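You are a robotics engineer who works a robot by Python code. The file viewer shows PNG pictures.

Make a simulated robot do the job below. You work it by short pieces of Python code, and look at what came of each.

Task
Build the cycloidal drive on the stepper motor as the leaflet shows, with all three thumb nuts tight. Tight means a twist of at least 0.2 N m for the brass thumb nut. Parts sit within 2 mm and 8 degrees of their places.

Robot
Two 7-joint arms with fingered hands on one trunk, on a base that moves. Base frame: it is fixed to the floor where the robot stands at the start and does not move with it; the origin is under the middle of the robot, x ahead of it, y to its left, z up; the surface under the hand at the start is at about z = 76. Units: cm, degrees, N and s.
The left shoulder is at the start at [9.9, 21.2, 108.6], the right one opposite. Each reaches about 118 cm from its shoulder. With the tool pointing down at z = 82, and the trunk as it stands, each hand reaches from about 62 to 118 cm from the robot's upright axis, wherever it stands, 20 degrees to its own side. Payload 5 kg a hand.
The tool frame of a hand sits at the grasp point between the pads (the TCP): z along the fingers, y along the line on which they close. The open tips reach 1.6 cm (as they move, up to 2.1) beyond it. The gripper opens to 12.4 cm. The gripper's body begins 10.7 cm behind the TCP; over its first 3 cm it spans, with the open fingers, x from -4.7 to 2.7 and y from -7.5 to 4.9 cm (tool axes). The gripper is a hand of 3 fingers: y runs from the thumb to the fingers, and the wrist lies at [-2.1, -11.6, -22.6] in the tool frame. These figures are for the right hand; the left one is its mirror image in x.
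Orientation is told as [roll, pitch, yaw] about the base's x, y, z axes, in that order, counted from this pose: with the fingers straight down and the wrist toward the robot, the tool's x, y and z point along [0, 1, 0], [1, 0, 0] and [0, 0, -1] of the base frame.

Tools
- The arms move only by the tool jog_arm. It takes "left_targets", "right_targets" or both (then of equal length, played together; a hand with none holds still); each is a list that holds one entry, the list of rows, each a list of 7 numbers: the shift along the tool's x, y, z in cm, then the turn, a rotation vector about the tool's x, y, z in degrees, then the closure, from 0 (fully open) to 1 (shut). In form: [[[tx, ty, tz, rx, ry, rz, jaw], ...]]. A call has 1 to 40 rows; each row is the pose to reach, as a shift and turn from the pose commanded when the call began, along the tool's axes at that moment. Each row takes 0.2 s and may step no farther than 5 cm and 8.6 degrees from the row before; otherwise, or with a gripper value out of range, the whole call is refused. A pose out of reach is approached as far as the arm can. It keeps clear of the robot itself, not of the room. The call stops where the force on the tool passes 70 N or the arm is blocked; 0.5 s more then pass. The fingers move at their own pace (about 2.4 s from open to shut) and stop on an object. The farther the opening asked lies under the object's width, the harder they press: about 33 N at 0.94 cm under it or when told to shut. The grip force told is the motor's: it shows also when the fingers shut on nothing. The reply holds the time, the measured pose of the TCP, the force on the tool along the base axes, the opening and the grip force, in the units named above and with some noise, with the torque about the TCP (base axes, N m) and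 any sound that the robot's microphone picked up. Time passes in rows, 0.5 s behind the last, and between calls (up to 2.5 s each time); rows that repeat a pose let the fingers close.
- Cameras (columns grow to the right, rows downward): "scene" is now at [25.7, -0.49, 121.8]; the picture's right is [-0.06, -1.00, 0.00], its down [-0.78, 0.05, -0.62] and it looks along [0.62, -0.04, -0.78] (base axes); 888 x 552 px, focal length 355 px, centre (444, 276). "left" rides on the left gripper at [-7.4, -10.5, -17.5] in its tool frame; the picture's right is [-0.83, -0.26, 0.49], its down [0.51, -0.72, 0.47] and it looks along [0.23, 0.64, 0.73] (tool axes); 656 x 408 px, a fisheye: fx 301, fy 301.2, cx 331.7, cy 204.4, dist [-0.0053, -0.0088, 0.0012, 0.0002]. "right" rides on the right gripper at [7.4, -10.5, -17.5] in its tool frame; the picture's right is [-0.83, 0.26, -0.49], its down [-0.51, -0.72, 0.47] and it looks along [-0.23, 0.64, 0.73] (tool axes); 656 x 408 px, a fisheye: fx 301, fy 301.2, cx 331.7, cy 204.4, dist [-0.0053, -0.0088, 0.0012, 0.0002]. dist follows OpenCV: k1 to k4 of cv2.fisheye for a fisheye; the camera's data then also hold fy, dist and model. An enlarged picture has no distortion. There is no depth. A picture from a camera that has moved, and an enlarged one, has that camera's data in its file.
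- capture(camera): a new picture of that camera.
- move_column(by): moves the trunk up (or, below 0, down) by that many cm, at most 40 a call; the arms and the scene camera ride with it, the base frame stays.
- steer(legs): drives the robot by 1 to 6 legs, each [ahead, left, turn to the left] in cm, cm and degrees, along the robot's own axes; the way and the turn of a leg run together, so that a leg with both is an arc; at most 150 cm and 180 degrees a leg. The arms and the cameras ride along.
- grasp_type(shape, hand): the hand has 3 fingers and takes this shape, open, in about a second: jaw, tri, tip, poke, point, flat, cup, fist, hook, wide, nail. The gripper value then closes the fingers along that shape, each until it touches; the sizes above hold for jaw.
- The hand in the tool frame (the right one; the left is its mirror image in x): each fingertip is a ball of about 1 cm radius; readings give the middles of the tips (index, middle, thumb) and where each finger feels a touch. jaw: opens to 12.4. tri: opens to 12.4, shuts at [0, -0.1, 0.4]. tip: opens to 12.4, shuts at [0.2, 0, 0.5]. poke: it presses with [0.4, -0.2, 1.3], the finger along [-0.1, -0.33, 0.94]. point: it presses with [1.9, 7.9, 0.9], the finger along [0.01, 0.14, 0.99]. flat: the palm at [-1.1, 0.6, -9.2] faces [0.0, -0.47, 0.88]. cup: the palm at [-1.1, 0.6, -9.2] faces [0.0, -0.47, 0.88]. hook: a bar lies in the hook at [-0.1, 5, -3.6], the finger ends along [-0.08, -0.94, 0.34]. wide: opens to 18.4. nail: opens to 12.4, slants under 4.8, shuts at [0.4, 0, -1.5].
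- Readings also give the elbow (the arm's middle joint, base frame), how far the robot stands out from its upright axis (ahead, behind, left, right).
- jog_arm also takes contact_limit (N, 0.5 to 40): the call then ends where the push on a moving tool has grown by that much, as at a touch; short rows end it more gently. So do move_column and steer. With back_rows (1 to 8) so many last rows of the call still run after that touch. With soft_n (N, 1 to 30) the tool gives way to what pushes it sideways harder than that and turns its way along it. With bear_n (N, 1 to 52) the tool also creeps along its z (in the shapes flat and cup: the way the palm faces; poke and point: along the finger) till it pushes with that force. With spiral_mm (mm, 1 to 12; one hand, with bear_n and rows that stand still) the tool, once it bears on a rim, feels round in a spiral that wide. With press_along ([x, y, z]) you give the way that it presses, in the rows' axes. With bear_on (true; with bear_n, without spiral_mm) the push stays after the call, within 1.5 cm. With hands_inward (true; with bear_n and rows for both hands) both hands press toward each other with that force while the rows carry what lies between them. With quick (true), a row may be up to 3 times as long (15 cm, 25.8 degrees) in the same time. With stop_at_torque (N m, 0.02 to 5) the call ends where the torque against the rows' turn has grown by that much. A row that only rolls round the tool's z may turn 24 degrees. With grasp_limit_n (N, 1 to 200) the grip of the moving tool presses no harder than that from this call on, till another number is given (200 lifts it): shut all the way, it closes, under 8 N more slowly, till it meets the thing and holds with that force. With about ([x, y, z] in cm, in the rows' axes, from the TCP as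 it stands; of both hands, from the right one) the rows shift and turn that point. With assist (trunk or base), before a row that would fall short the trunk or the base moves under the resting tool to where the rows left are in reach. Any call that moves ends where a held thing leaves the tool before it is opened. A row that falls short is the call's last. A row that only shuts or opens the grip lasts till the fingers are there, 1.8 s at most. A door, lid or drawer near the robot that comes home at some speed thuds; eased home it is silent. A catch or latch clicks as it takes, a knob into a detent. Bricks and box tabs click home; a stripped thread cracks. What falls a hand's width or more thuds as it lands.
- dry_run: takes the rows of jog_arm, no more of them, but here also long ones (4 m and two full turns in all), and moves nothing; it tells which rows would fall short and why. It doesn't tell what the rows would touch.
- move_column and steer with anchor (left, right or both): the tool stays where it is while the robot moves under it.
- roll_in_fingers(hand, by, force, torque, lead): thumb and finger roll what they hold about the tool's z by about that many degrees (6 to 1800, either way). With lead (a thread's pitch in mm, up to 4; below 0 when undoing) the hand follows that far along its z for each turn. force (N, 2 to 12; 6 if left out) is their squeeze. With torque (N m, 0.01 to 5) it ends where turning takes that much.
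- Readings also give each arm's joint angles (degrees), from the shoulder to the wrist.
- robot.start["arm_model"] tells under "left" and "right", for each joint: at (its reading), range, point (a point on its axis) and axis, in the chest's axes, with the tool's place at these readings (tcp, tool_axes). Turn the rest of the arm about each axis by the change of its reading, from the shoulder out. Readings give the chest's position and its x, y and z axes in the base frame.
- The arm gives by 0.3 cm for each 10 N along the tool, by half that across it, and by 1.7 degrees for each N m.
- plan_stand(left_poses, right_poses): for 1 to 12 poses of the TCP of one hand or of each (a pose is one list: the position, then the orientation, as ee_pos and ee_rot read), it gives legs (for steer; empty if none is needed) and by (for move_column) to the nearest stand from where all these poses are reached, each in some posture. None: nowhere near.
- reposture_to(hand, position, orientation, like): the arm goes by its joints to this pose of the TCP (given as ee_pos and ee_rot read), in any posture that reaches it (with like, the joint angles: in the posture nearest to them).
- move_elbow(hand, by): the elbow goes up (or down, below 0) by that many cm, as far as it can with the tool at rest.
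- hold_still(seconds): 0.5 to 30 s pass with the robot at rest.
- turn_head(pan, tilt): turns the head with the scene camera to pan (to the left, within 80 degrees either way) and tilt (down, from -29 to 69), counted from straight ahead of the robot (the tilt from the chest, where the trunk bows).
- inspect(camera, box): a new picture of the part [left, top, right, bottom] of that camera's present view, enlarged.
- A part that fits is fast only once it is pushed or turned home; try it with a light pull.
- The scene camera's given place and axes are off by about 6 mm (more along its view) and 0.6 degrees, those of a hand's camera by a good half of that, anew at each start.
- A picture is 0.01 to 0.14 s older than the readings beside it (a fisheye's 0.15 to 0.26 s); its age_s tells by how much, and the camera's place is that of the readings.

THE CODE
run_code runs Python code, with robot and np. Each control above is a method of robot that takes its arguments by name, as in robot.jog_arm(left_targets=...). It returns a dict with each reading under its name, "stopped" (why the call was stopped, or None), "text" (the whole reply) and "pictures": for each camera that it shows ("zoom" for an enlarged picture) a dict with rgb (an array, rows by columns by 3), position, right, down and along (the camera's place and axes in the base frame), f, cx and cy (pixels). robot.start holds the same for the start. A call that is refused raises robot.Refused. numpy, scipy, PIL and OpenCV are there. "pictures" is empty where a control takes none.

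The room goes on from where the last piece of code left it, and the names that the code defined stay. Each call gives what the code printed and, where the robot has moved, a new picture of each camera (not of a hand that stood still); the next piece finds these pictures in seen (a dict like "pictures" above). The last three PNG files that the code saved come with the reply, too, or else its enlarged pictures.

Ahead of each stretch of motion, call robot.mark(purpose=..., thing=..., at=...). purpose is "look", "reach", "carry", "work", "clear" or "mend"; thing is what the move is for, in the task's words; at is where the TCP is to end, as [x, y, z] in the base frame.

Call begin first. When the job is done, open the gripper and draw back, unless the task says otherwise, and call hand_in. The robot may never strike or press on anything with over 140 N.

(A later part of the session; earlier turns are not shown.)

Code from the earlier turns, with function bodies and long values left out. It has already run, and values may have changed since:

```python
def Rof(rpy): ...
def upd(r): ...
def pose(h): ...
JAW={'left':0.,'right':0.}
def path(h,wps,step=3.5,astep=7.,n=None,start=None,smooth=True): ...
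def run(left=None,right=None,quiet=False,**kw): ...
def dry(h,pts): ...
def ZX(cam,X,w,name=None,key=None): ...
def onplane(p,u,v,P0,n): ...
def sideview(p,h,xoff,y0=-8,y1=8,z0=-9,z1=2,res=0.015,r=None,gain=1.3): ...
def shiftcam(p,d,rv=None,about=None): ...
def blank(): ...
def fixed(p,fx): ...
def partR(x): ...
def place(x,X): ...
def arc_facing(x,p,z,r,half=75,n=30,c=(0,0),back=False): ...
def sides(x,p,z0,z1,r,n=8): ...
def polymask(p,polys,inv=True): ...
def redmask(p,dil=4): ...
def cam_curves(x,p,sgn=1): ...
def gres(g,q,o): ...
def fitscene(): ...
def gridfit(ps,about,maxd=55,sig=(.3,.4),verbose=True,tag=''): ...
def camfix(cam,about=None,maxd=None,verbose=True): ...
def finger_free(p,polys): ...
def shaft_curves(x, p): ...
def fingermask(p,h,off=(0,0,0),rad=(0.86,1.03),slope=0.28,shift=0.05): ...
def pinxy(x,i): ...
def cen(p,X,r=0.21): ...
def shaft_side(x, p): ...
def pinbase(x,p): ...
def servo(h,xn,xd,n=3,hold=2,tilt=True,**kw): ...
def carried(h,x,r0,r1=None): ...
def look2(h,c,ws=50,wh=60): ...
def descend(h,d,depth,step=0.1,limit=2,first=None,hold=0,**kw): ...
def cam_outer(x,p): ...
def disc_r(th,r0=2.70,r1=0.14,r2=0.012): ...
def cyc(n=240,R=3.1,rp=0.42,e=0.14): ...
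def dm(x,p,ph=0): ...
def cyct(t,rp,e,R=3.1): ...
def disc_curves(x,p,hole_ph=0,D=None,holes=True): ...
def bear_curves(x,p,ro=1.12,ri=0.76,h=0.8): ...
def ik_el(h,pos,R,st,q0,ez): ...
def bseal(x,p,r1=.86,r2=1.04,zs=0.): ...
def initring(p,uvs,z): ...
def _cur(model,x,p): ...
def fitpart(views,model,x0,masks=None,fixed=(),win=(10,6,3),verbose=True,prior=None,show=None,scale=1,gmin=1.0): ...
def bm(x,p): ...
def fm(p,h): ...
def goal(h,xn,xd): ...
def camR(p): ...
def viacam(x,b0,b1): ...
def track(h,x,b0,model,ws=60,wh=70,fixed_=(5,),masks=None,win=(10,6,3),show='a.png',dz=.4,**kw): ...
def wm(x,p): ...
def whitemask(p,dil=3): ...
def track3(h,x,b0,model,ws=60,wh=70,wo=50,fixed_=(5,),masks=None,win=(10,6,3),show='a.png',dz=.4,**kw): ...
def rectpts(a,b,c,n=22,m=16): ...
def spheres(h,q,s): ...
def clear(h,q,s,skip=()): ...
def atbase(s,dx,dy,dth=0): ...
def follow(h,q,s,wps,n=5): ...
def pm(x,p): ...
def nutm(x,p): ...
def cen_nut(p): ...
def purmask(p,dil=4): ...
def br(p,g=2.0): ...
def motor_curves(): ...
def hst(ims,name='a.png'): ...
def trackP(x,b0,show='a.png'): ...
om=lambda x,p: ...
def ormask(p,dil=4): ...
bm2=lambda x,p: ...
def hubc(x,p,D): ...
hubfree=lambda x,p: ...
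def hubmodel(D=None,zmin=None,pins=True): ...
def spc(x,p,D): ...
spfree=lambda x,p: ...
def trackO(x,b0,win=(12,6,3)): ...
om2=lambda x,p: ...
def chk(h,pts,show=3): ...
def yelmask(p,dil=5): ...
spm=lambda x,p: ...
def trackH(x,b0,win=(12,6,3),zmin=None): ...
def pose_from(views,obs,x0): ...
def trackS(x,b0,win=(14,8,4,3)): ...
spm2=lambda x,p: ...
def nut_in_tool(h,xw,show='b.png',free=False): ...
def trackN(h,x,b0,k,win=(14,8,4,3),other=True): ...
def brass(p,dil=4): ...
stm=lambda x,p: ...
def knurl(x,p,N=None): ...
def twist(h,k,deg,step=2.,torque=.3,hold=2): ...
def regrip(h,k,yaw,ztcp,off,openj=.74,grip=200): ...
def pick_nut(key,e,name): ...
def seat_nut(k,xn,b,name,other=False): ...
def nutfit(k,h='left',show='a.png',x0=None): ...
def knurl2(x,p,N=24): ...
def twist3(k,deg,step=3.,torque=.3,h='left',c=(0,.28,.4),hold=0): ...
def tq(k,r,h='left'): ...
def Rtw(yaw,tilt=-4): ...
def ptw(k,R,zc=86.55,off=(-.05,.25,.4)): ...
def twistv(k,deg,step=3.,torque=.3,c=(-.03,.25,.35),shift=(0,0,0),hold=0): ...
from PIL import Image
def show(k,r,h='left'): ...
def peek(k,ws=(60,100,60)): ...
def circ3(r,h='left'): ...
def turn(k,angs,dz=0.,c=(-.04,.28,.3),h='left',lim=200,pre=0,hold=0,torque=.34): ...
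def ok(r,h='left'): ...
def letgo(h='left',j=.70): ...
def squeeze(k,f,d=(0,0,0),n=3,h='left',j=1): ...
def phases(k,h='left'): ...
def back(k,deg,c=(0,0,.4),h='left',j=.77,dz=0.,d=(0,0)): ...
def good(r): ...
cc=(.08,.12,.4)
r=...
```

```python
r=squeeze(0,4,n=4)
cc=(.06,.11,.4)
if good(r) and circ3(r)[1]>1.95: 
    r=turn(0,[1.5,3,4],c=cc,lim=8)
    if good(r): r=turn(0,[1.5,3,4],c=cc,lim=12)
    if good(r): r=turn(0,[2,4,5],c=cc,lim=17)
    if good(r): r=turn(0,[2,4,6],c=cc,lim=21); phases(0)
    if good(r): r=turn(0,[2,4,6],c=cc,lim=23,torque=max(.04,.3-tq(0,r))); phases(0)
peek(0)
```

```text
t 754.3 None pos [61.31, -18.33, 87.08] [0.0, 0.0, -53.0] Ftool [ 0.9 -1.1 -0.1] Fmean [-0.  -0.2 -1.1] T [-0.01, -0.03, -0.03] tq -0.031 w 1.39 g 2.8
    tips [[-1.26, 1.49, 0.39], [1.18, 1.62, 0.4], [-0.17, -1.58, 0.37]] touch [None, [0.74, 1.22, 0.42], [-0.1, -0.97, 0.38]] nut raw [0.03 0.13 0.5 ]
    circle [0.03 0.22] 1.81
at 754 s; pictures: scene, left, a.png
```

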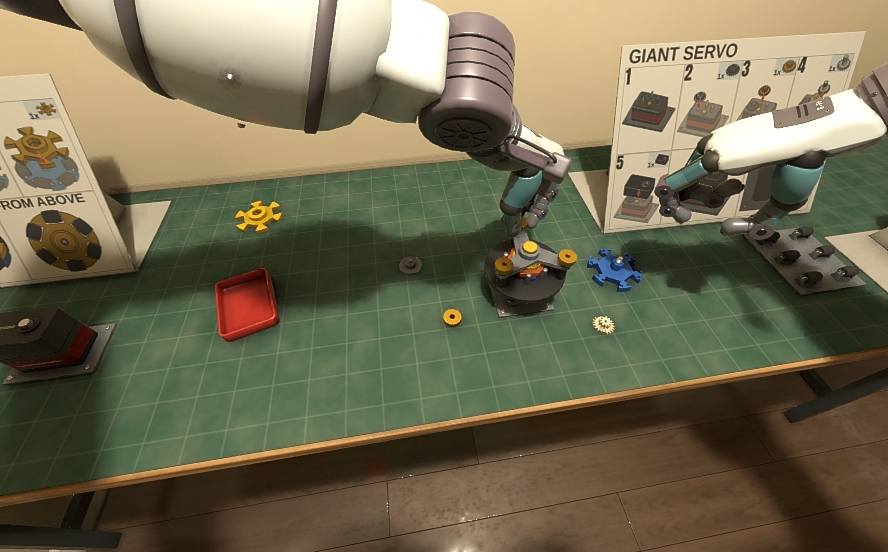

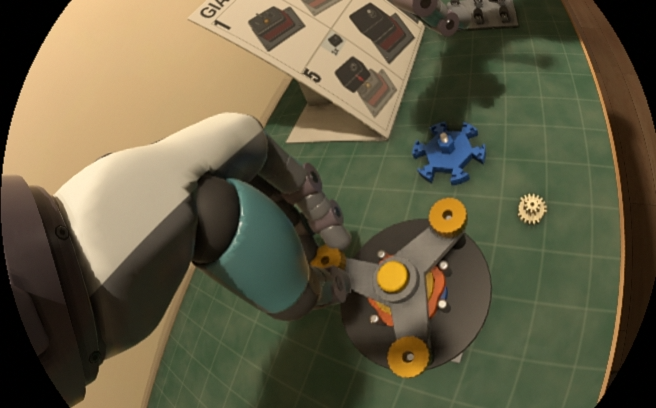

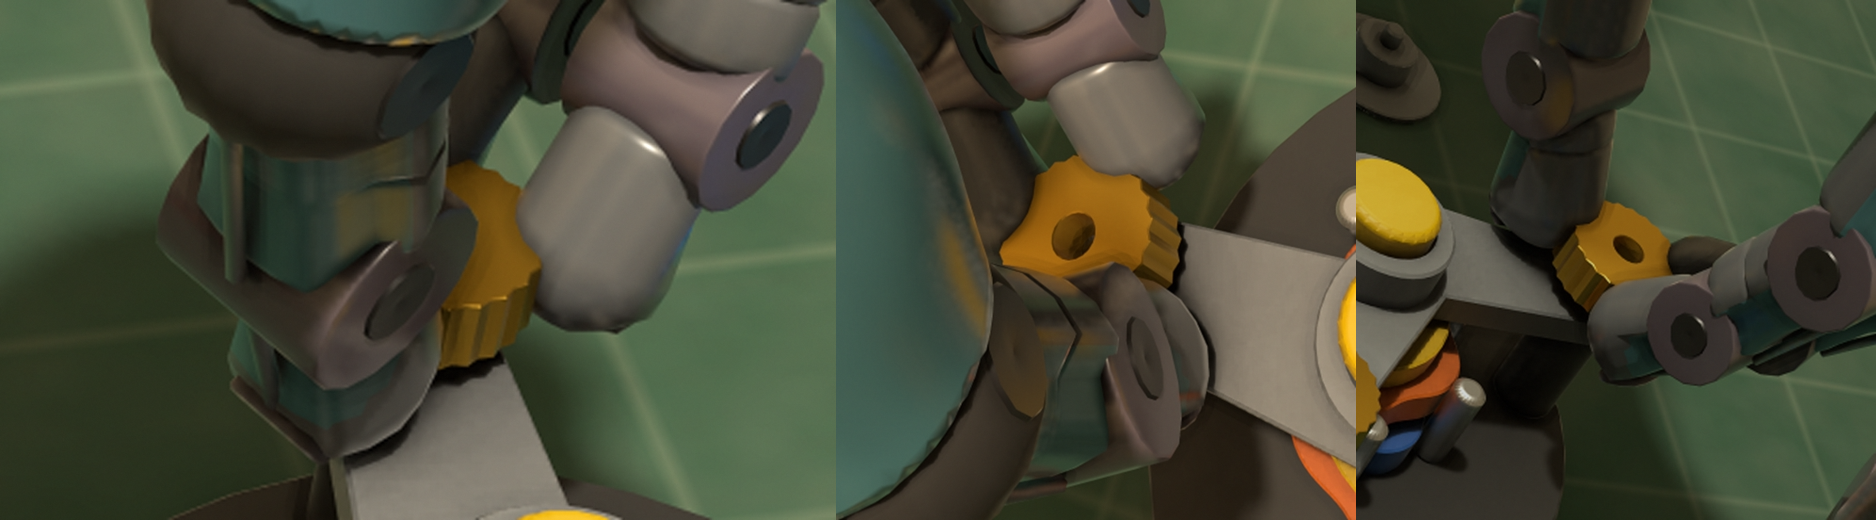

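```python
robot.mark(purpose='mend',thing='first thumb nut: grip at another angle',at=[61.3,-18.3,87.1])
r=upd(robot.jog_arm(left_targets=[[[0,0,0,0,0,0,.72],[0,0,-.03,0,0,6,.72],[0,0,-.06,0,0,12,.72]]],about=[.04,.12,.4])); JAW['left']=.72; show(0,r); phases(0)
r=squeeze(0,5,n=4)
peek(0)
```

```text
t 756.2 None pos [61.36, -18.29, 87.03] [0.2, 0.0, -64.5] Ftool [-0.3 -0.4 -0. ] Fmean [0. 0. 0.] T [-0.03, -0.04, -0.02] tq -0.02 w 3.53 g 0.1
    tips [[-1.3, 2.77, 0.45], [1.27, 2.54, 0.36], [0.1, -2.85, 0.25]] touch None nut raw [-0.01  0.13  0.45]
    knurl [(4.8, 646), (4.8, 655), (4.9, 457)]
t 758.0 None pos [61.29, -18.22, 87.1] [0.2, 0.1, -64.5] Ftool [-0.5  1.1  0.6] Fmean [ 0.2  0.2 -0. ] T [0.0, 0.01, 0.0] tq 0.001 w 1.97 g 3.9
    tips [[-1.23, 1.92, 0.39], [1.22, 1.86, 0.46], [-0.03, -1.89, 0.34]] touch [[-0.62, 1.16, 0.47], [0.78, 1.21, 0.49], [0.15, -0.97, 0.21]] nut raw [0.02 0.23 0.52]
    circle [-0.05  0.2 ] 2.09
at 758 s; pictures: scene, left, a.png
```

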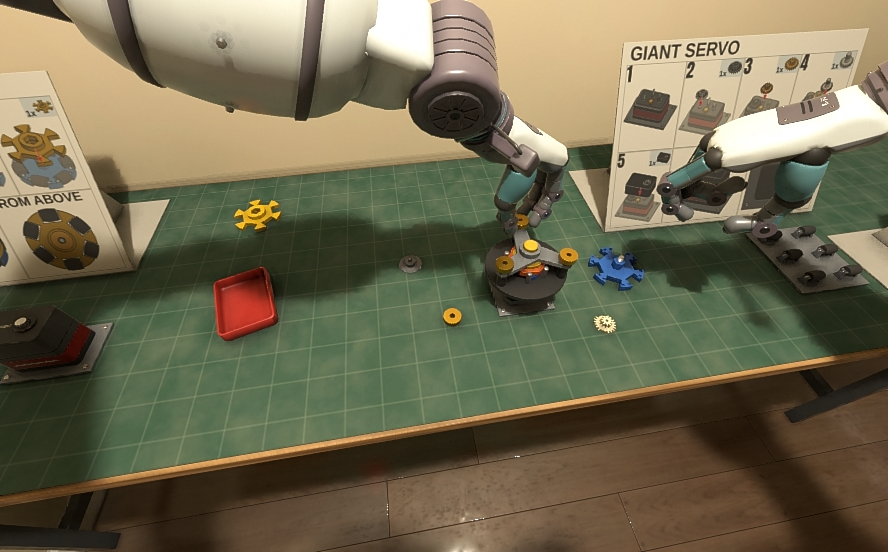

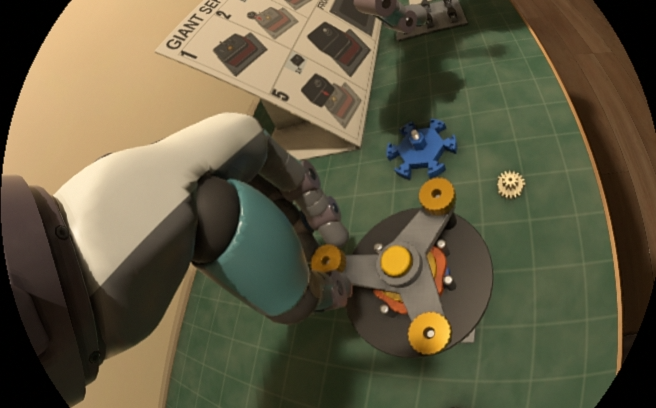

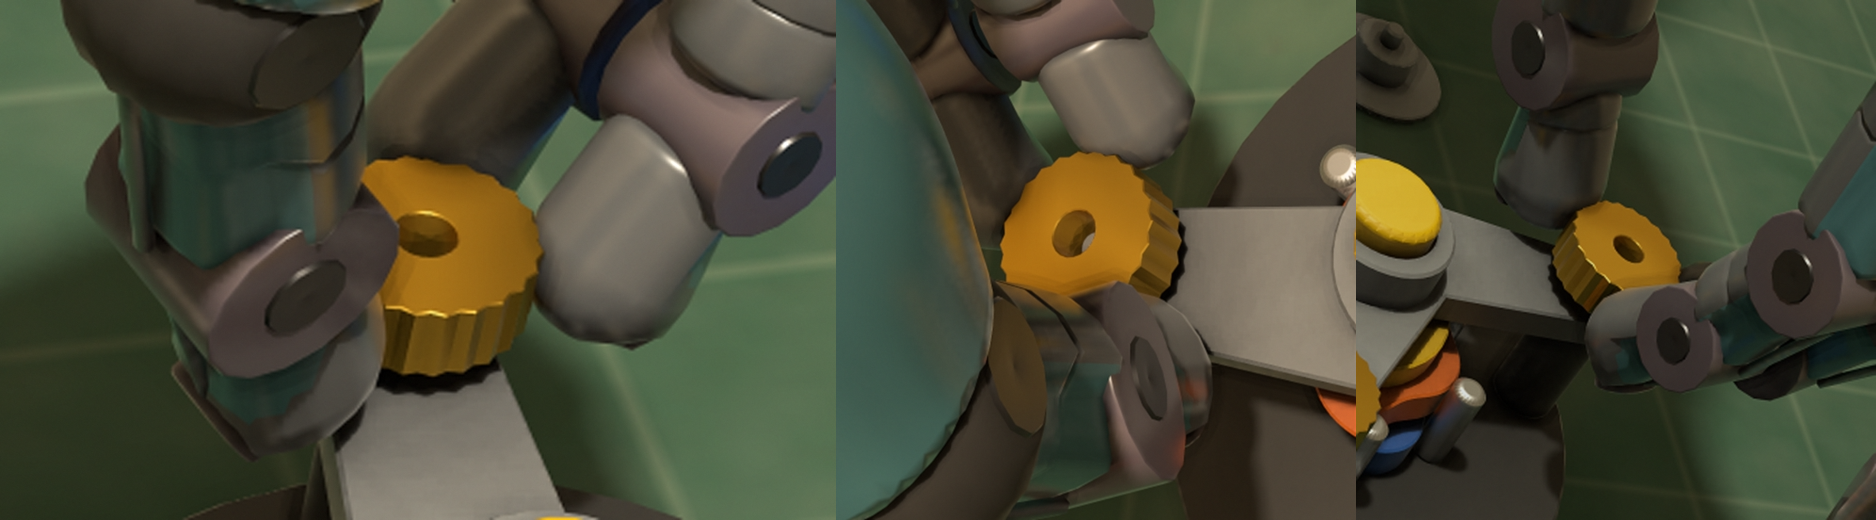

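```python
robot.mark(purpose='work',thing='first thumb nut: tighten',at=[61.3,-18.25,87.08])
cc=(.05,.17,.4)
r=turn(0,[2,4,5],c=cc,lim=12)
if good(r): r=turn(0,[2,4,5],c=cc,lim=17)
if good(r): r=turn(0,[2,4,6],c=cc,lim=21); phases(0)
if good(r): r=turn(0,[2,4,6],c=cc,lim=23,torque=max(.04,.3-tq(0,r))); phases(0)
if not good(r):
    r=upd(robot.jog_arm(left_targets=[[[0,0,0,0,0,0,.8],[0,0,0,0,0,0,.76]]])); JAW['left']=.76; show(0,r); phases(0)
peek(0)
```

```text
t 758.9 None pos [61.34, -18.21, 87.12] [0.3, 0.1, -69.9] Ftool [-1.4 -1.9  0.1] Fmean [0. 0. 0.] T [-0.04, -0.01, 0.06] tq 0.063 w 1.55 g 12.0
    tips [[-1.2, 1.75, 0.58], [1.3, 1.64, 0.45], [-0.14, -1.76, 0.37]] touch [[-0.84, 1.07, 0.43], [0.71, 1.09, 0.35], [-0.08, -0.98, 0.45]] nut raw [-0.01  0.21  0.54]
    circle [-0.02  0.19] 1.96
t 760.0 None pos [61.4, -18.2, 87.11] [0.3, 0.0, -74.7] Ftool [-0.1  0.3 -0.3] Fmean [0. 0. 0.] T [-0.03, 0.01, 0.07] tq 0.07 w 1.57 g 17.4
    tips [[-1.32, 1.74, 0.53], [1.31, 1.57, 0.45], [-0.08, -1.85, 0.29]] touch [[-0.76, 1.21, 0.5], [0.81, 1.11, 0.4], [-0.24, -0.99, 0.31]] nut raw [-0.05  0.21  0.53]
    circle [-0.1   0.15] 2.0
t 760.8 None pos [61.31, -18.13, 87.03] [0.5, -0.1, -80.5] Ftool [0.2 0.2 0.7] Fmean [0. 0. 0.] T [-0.03, -0.02, 0.12] tq 0.12 w 1.54 g 21.1
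    tips [[-1.31, 1.82, 0.51], [1.25, 1.57, 0.35], [-0.25, -1.71, 0.32]] touch [[-0.73, 1.29, 0.47], [0.88, 1.19, 0.38], [-0.16, -0.88, 0.37]] nut raw [0.05 0.29 0.45]
    circle [-0.17  0.24] 1.95
    knurl [(4.4, 296), (4.5, 290), (4.4, 205)]
t 761.9 None pos [61.3, -18.12, 87.01] [0.4, -0.1, -86.6] Ftool [ 3.7 -2.2 -0.8] Fmean [0. 0. 0.] T [0.02, 0.01, 0.18] tq 0.167 w 1.5 g 23.0
    tips [[-1.28, 1.66, 0.48], [1.32, 1.49, 0.41], [-0.25, -1.71, 0.32]] touch [[-0.92, 1.14, 0.53], [0.79, 1.05, 0.42], [-0.04, -0.87, 0.28]] nut raw [0.09 0.3  0.43]
    circle [-0.07  0.19] 1.91
    knurl [(3.9, 333), (4.1, 113), (4.3, 84)]
at 762 s; pictures: scene, left, a.png
```

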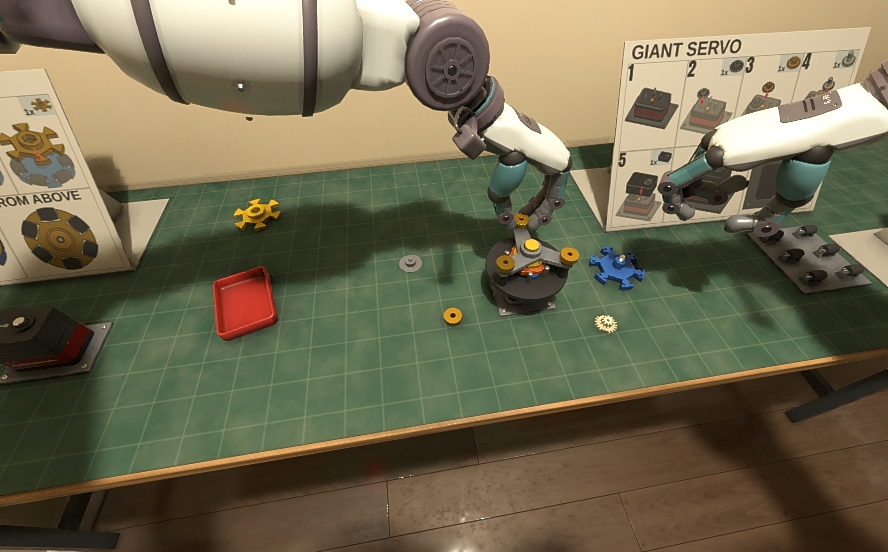

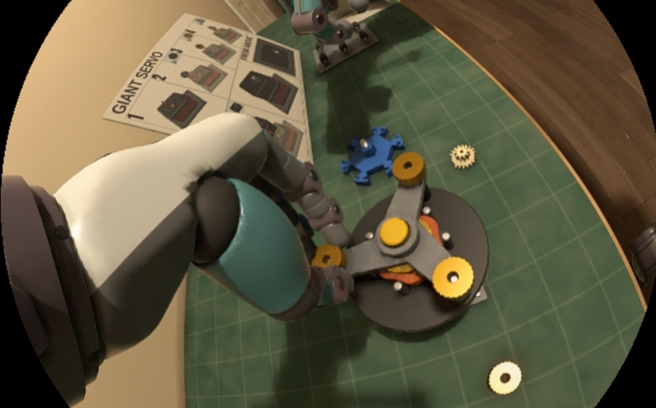

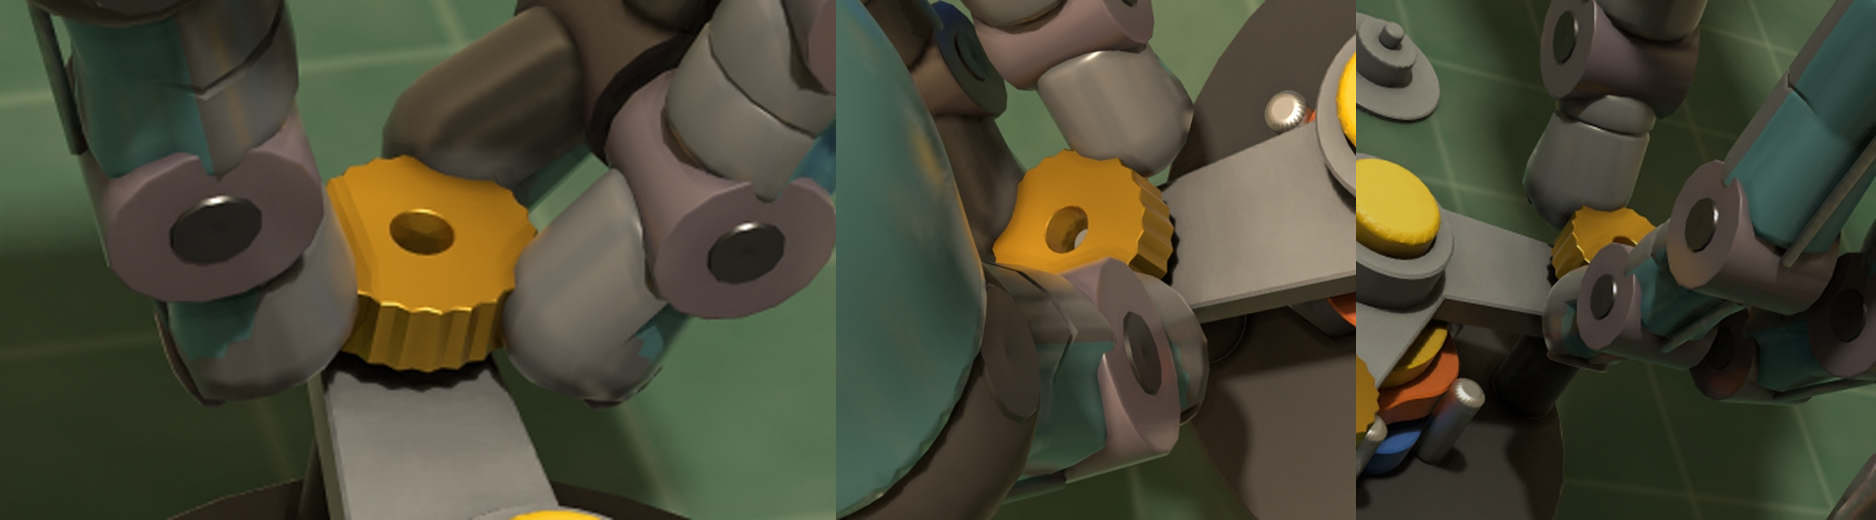

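```python
r=turn(0,[1.7,3.4,5],c=(.03,.24,.4),lim=23,dz=-.08,torque=.14); phases(0)
if not good(r):
    r=upd(robot.jog_arm(left_targets=[[[0,0,0,0,0,0,.8],[0,0,0,0,0,0,.76]]])); JAW['left']=.76; show(0,r); phases(0)
peek(0)
```

```text
t 762.8 None pos [61.51, -18.23, 87.08] [0.3, 0.0, -91.3] Ftool [ 4.  -2.4 -0.7] Fmean [0. 0. 0.] T [0.02, -0.03, 0.25] tq 0.245 w 1.44 g 23.3
    tips [[-1.27, 1.76, 0.52], [1.28, 1.46, 0.45], [-0.29, -1.69, 0.28]] touch [[-0.99, 1.2, 0.52], [0.85, 1.11, 0.44], [-0.2, -1.02, 0.32]] nut raw [-0.1   0.18  0.5 ]
    circle [-0.16  0.21] 1.91
    knurl [(3.1, 322), (4.3, 193), (4.4, 61)]
at 763 s; pictures: scene, left, a.png
```

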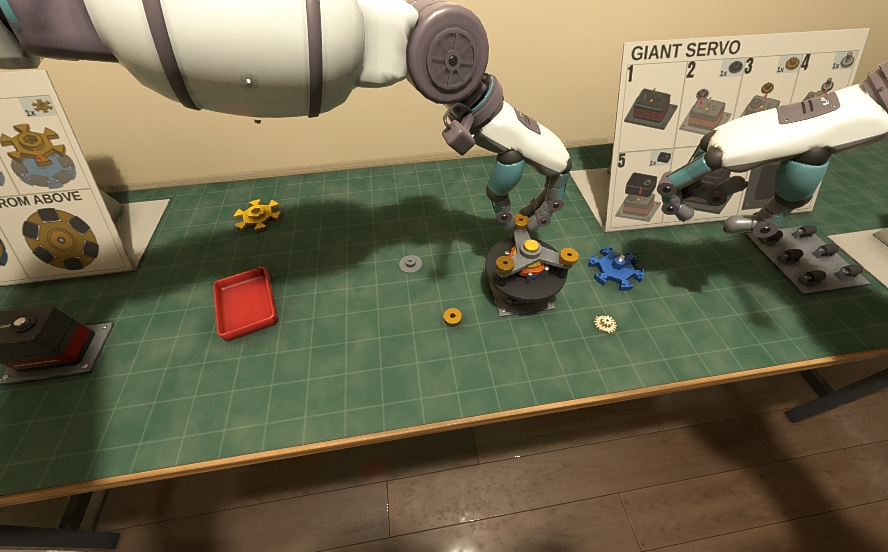

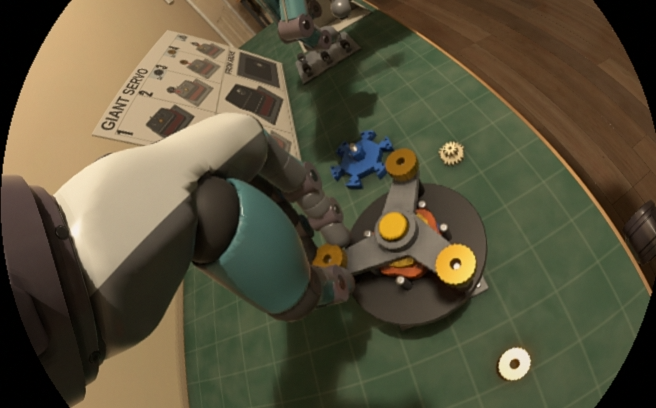

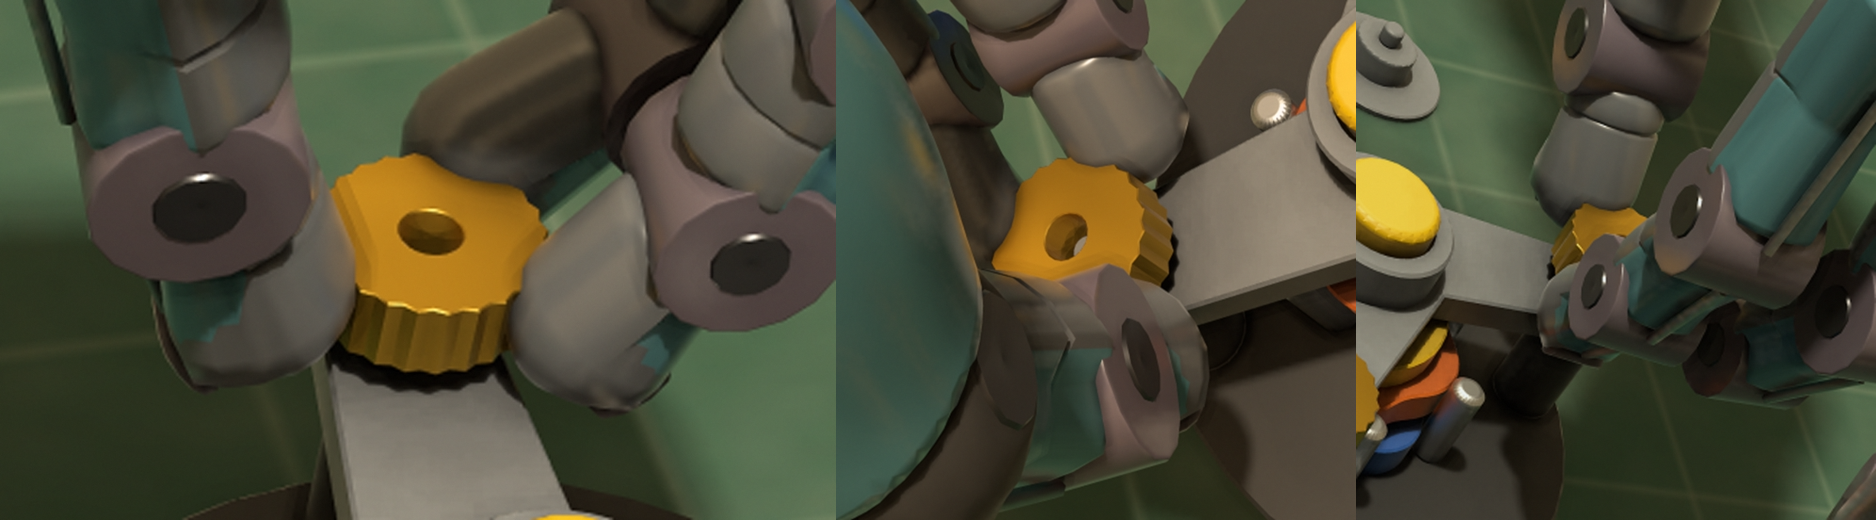

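```python
robot.mark(purpose='clear',thing='cycloidal drive',at=[56.0,-4.0,97.0])
p,R=pose('left')
pts=[(p,R,.76),(p,R,.70)]+path('left',[(p+[0,0,3.2],R,.66),(p+[-1.5,3.5,7.5],Rof([0,0,-85]),.5),([56,-4,97],Rof([0,0,-72]),.25)],step=2.4,start=(p,R))
pts=[(a,b,min(j,.70) if i>0 else j) for i,(a,b,j) in enumerate(pts)]
chk('left',pts)
r=run(left=pts)
for k in range(3):
    x,vs=nutfit(k,show=f'n{k}.png')
```

```text
0 [ 61.51 -18.23  87.08] [ 138.   19. -106.  105.  106.  -39.  -12.] 0.0 elbow [ 55.  36. 120.] (6.3, 'hand-motor')
3 [ 61.5  -18.21  90.3 ] [ 140.   19. -104.  105.  109.  -42.  -13.] 0.0 elbow [ 55.  36. 121.] (9.5, 'hand-motor')
6 [ 59.76 -14.05  94.73] [ 146.   25. -105.  112.  107.  -41.   -2.] 0.0 elbow [ 52.  40. 126.] (13.8, 'hand-motor')
9 [57.55 -8.14 96.07] [ 151.   32. -108.  120.  102.  -40.    9.] 0.0 elbow [ 48.  46. 128.] (15.5, 'hand-motor')
12 [56. -4. 97.] [ 155.   37. -110.  126.   99.  -40.   16.] 0.0 elbow [ 45.  50. 129.] (17.4, 'hand-motor')
min (6.3, 'hand-motor') 13
t 767.5 stopped: None
left pos [55.97, -3.93, 96.99] rot [-0.1, 0.0, -72.5] F [-0.6, 0.3, -0.2] T [0.01, 0.0, 0.0] w 8.83 g 0.0
   tips [[-1.2, 5.45, 0.51], [1.23, 5.4, 0.45], [0.01, -5.53, 0.34]] q [151.4, 38.3, -106.6, 125.9, 97.5, -42.5, 15.6] elbow [45.88, 50.3, 127.37]
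   left joints allow a turn about the tool's z of : [190.0, -160.0]
fit [(61.408), (-18.408), (87.013), (0.0), (0.0), (0.0), (1.22), (0.348), (0.89)] n [112, 60, 114] med 0.73 sd [0. 0. 0.]
in tool [ 0.83 15.68 10.17] raw [ 0.85 15.44  9.98] knurl [(4.2, 756), (5.1, 236), (4.3, 550)]
fit [(53.89), (-13.455), (87.017), (0.0), (0.0), (0.0), (1.22), (0.348), (0.89)] n [109, 113, 114] med 0.76 sd [0. 0. 0.]
in tool [-4.85  8.69 10.18] raw [-4.83  8.46  9.98] knurl [(2.8, 729), (2.6, 672), (2.8, 541)]
fit [(53.356), (-22.445), (87.019), (0.0), (0.0), (0.0), (1.22), (0.348), (0.89)] n [109, 114, 112] med 0.74 sd [0. 0. 0.]
in tool [-8.06 17.11 10.18] raw [-8.04 16.87  9.99] knurl [(6.1, 786), (6.1, 968), (6.2, 592)]
at 768 s; pictures: scene, left, n0.png, n1.png, n2.png
```

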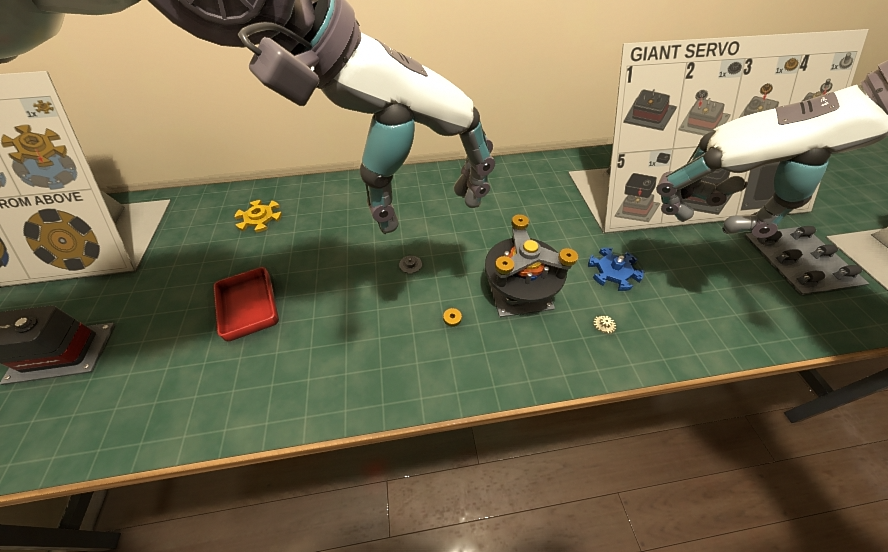

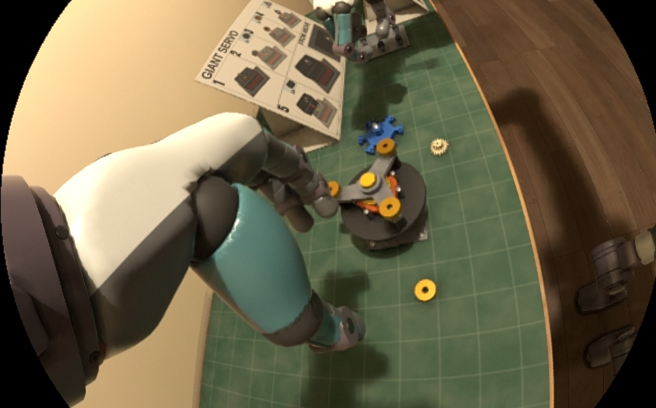

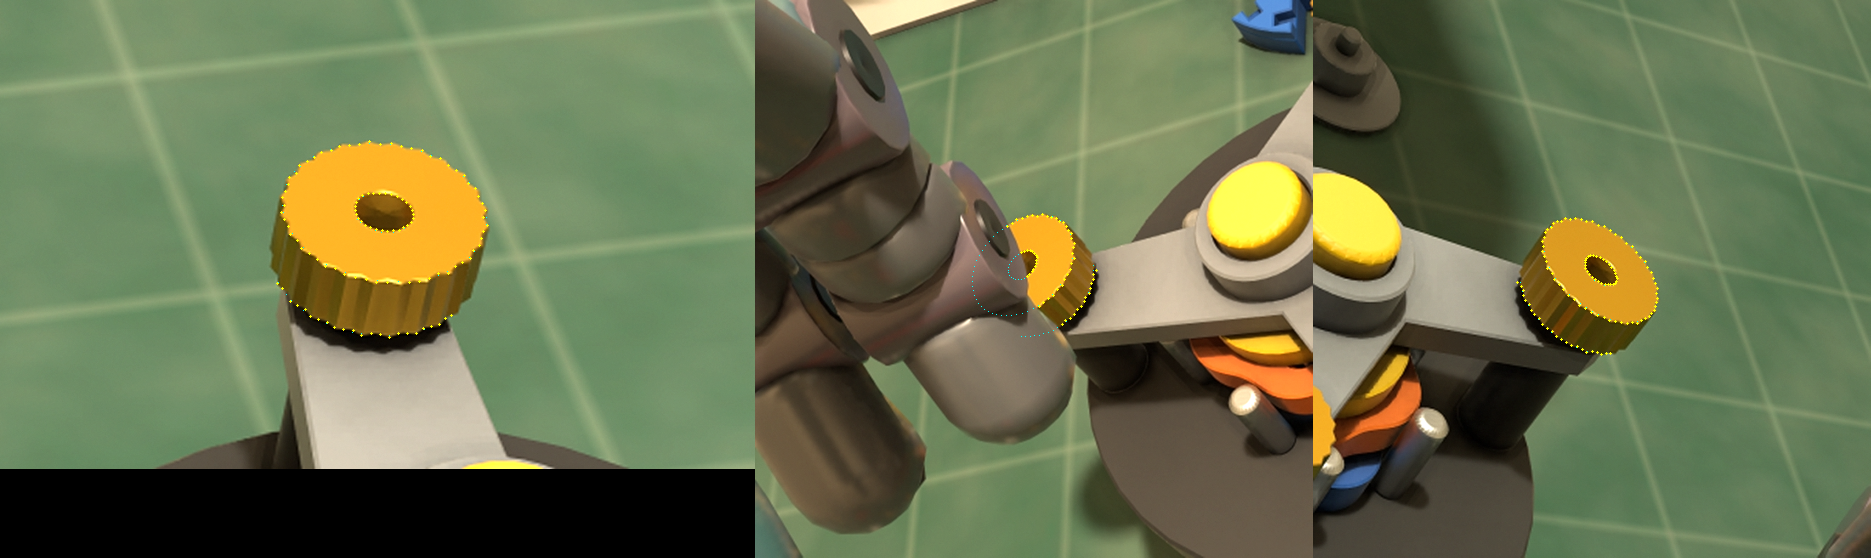

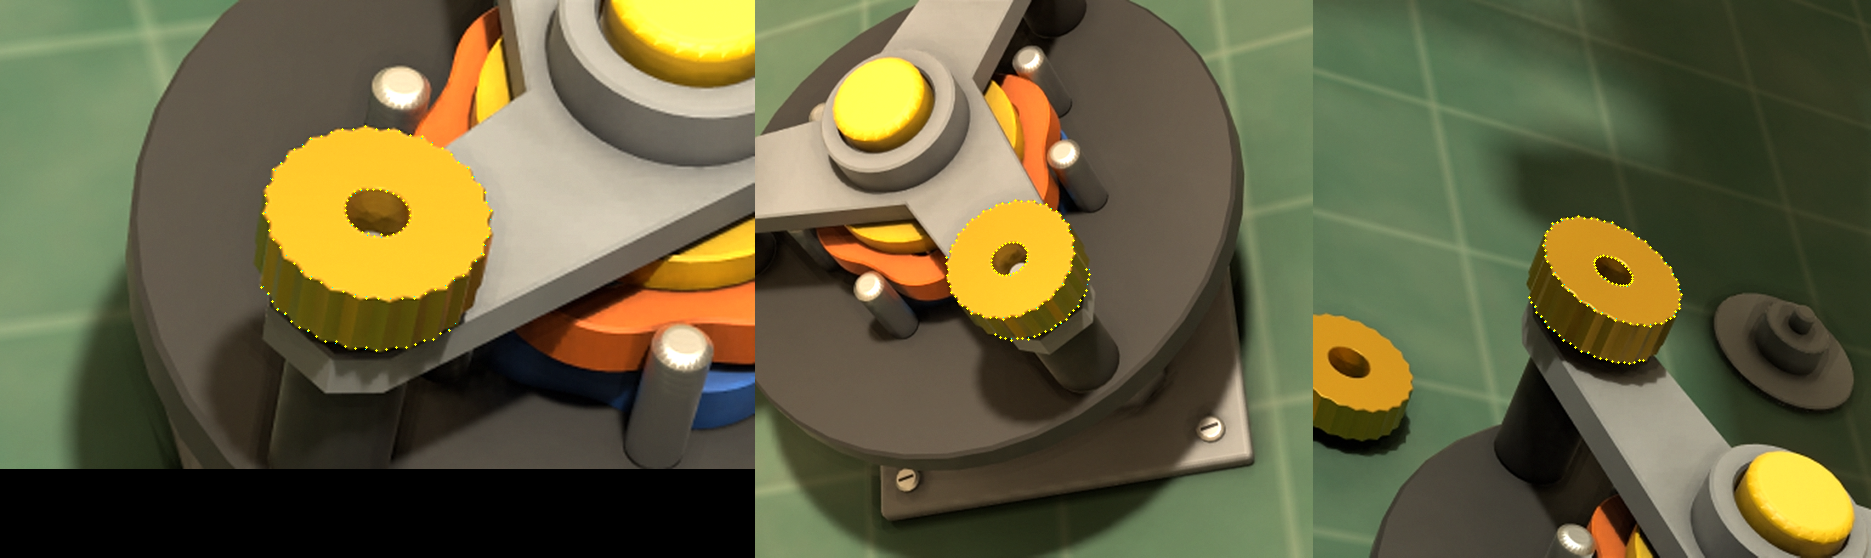

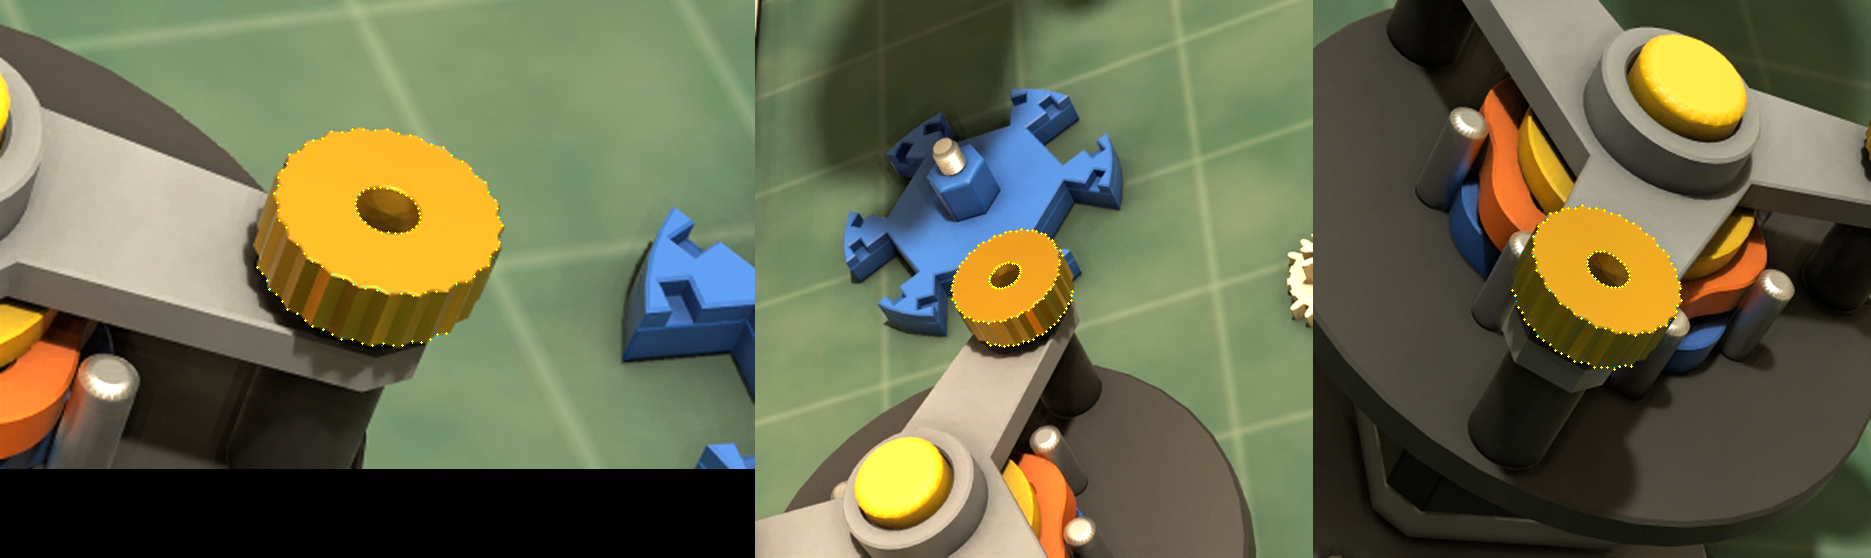

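```python
c=np.array([56.2,-18.1,84.])
ims=[ZX('scene',c,130),ZX('left',c,150),ZX('right',c,150)]
H=560
Image.fromarray(np.hstack([np.array(Image.fromarray(v['rgb']).resize((int(v['rgb'].shape[1]*H/v['rgb'].shape[0]),H))) for v in ims])).save('a.png')
s0=robot.start['pictures']['scene']['rgb']; s1=robot.capture(camera='scene')['pictures']['scene']['rgb']
Image.fromarray(np.hstack([s0,s1])).save('b.png')
```

```text
at 768 s; pictures: b.png
```

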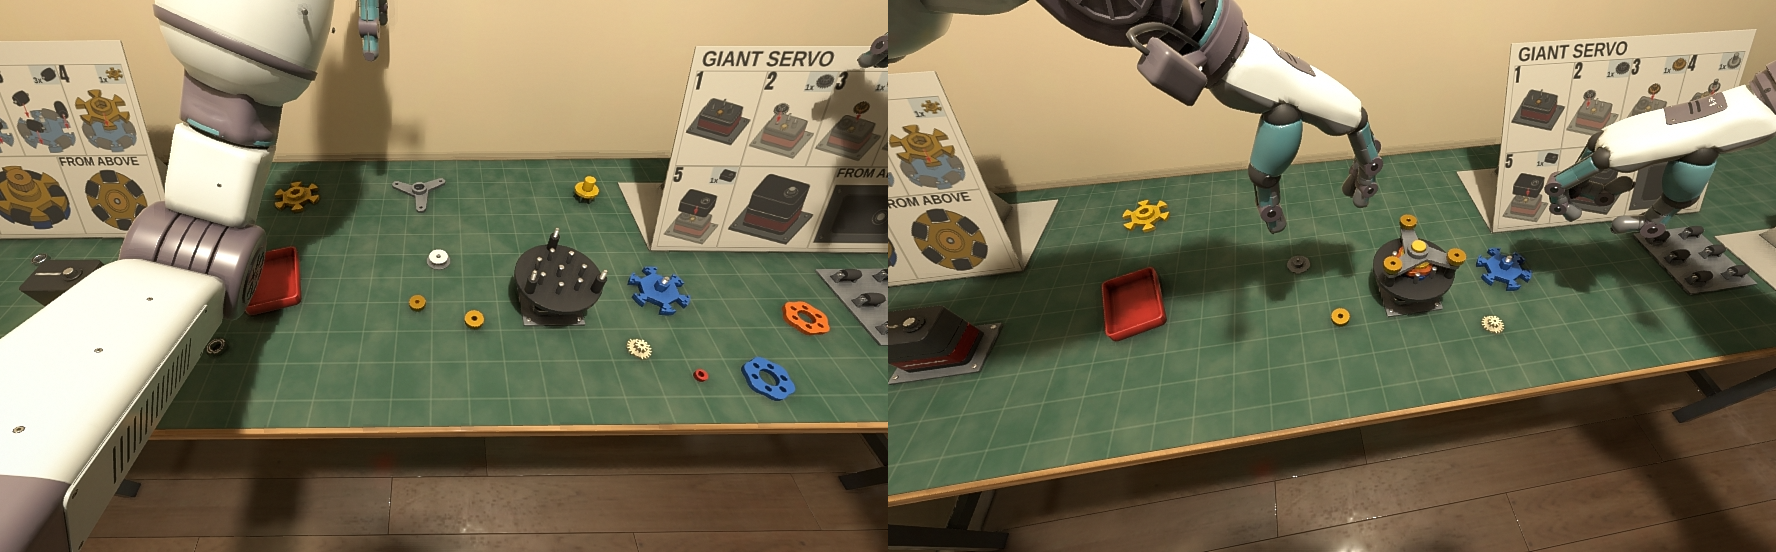

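```python
Image.fromarray(np.hstack([np.array(Image.fromarray(v['rgb']).resize((int(v['rgb'].shape[1]*H/v['rgb'].shape[0]),H))) for v in ims])).save('final.png')
```

```text
at 768 s; pictures: none, as the robot has not moved
```

```python
for i,v in enumerate(ims): Image.fromarray(v['rgb']).save(f'fin{i}.png'); print(v['rgb'].shape)
```

```text
(552, 888, 3)
(656, 656, 3)
(656, 656, 3)
at 768 s; pictures: fin0.png, fin1.png, fin2.png
```

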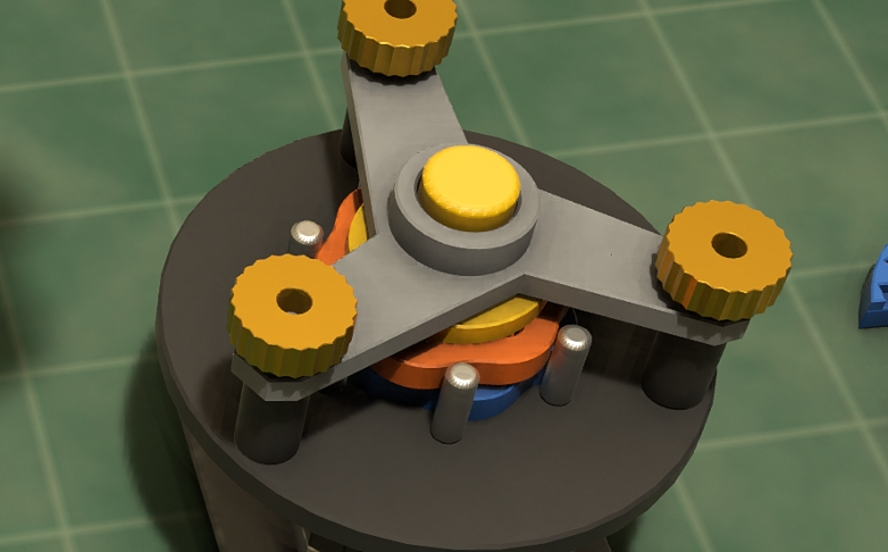

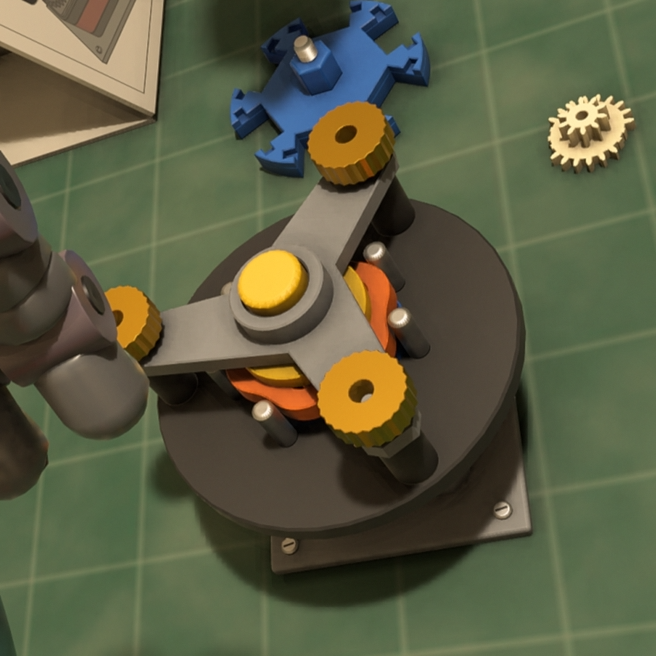

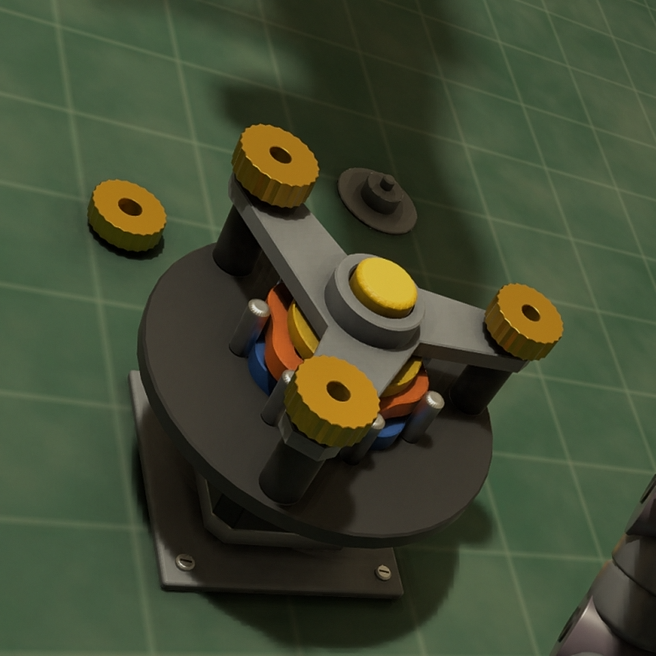

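Request:
hand_in()

```text
Handed in.
```

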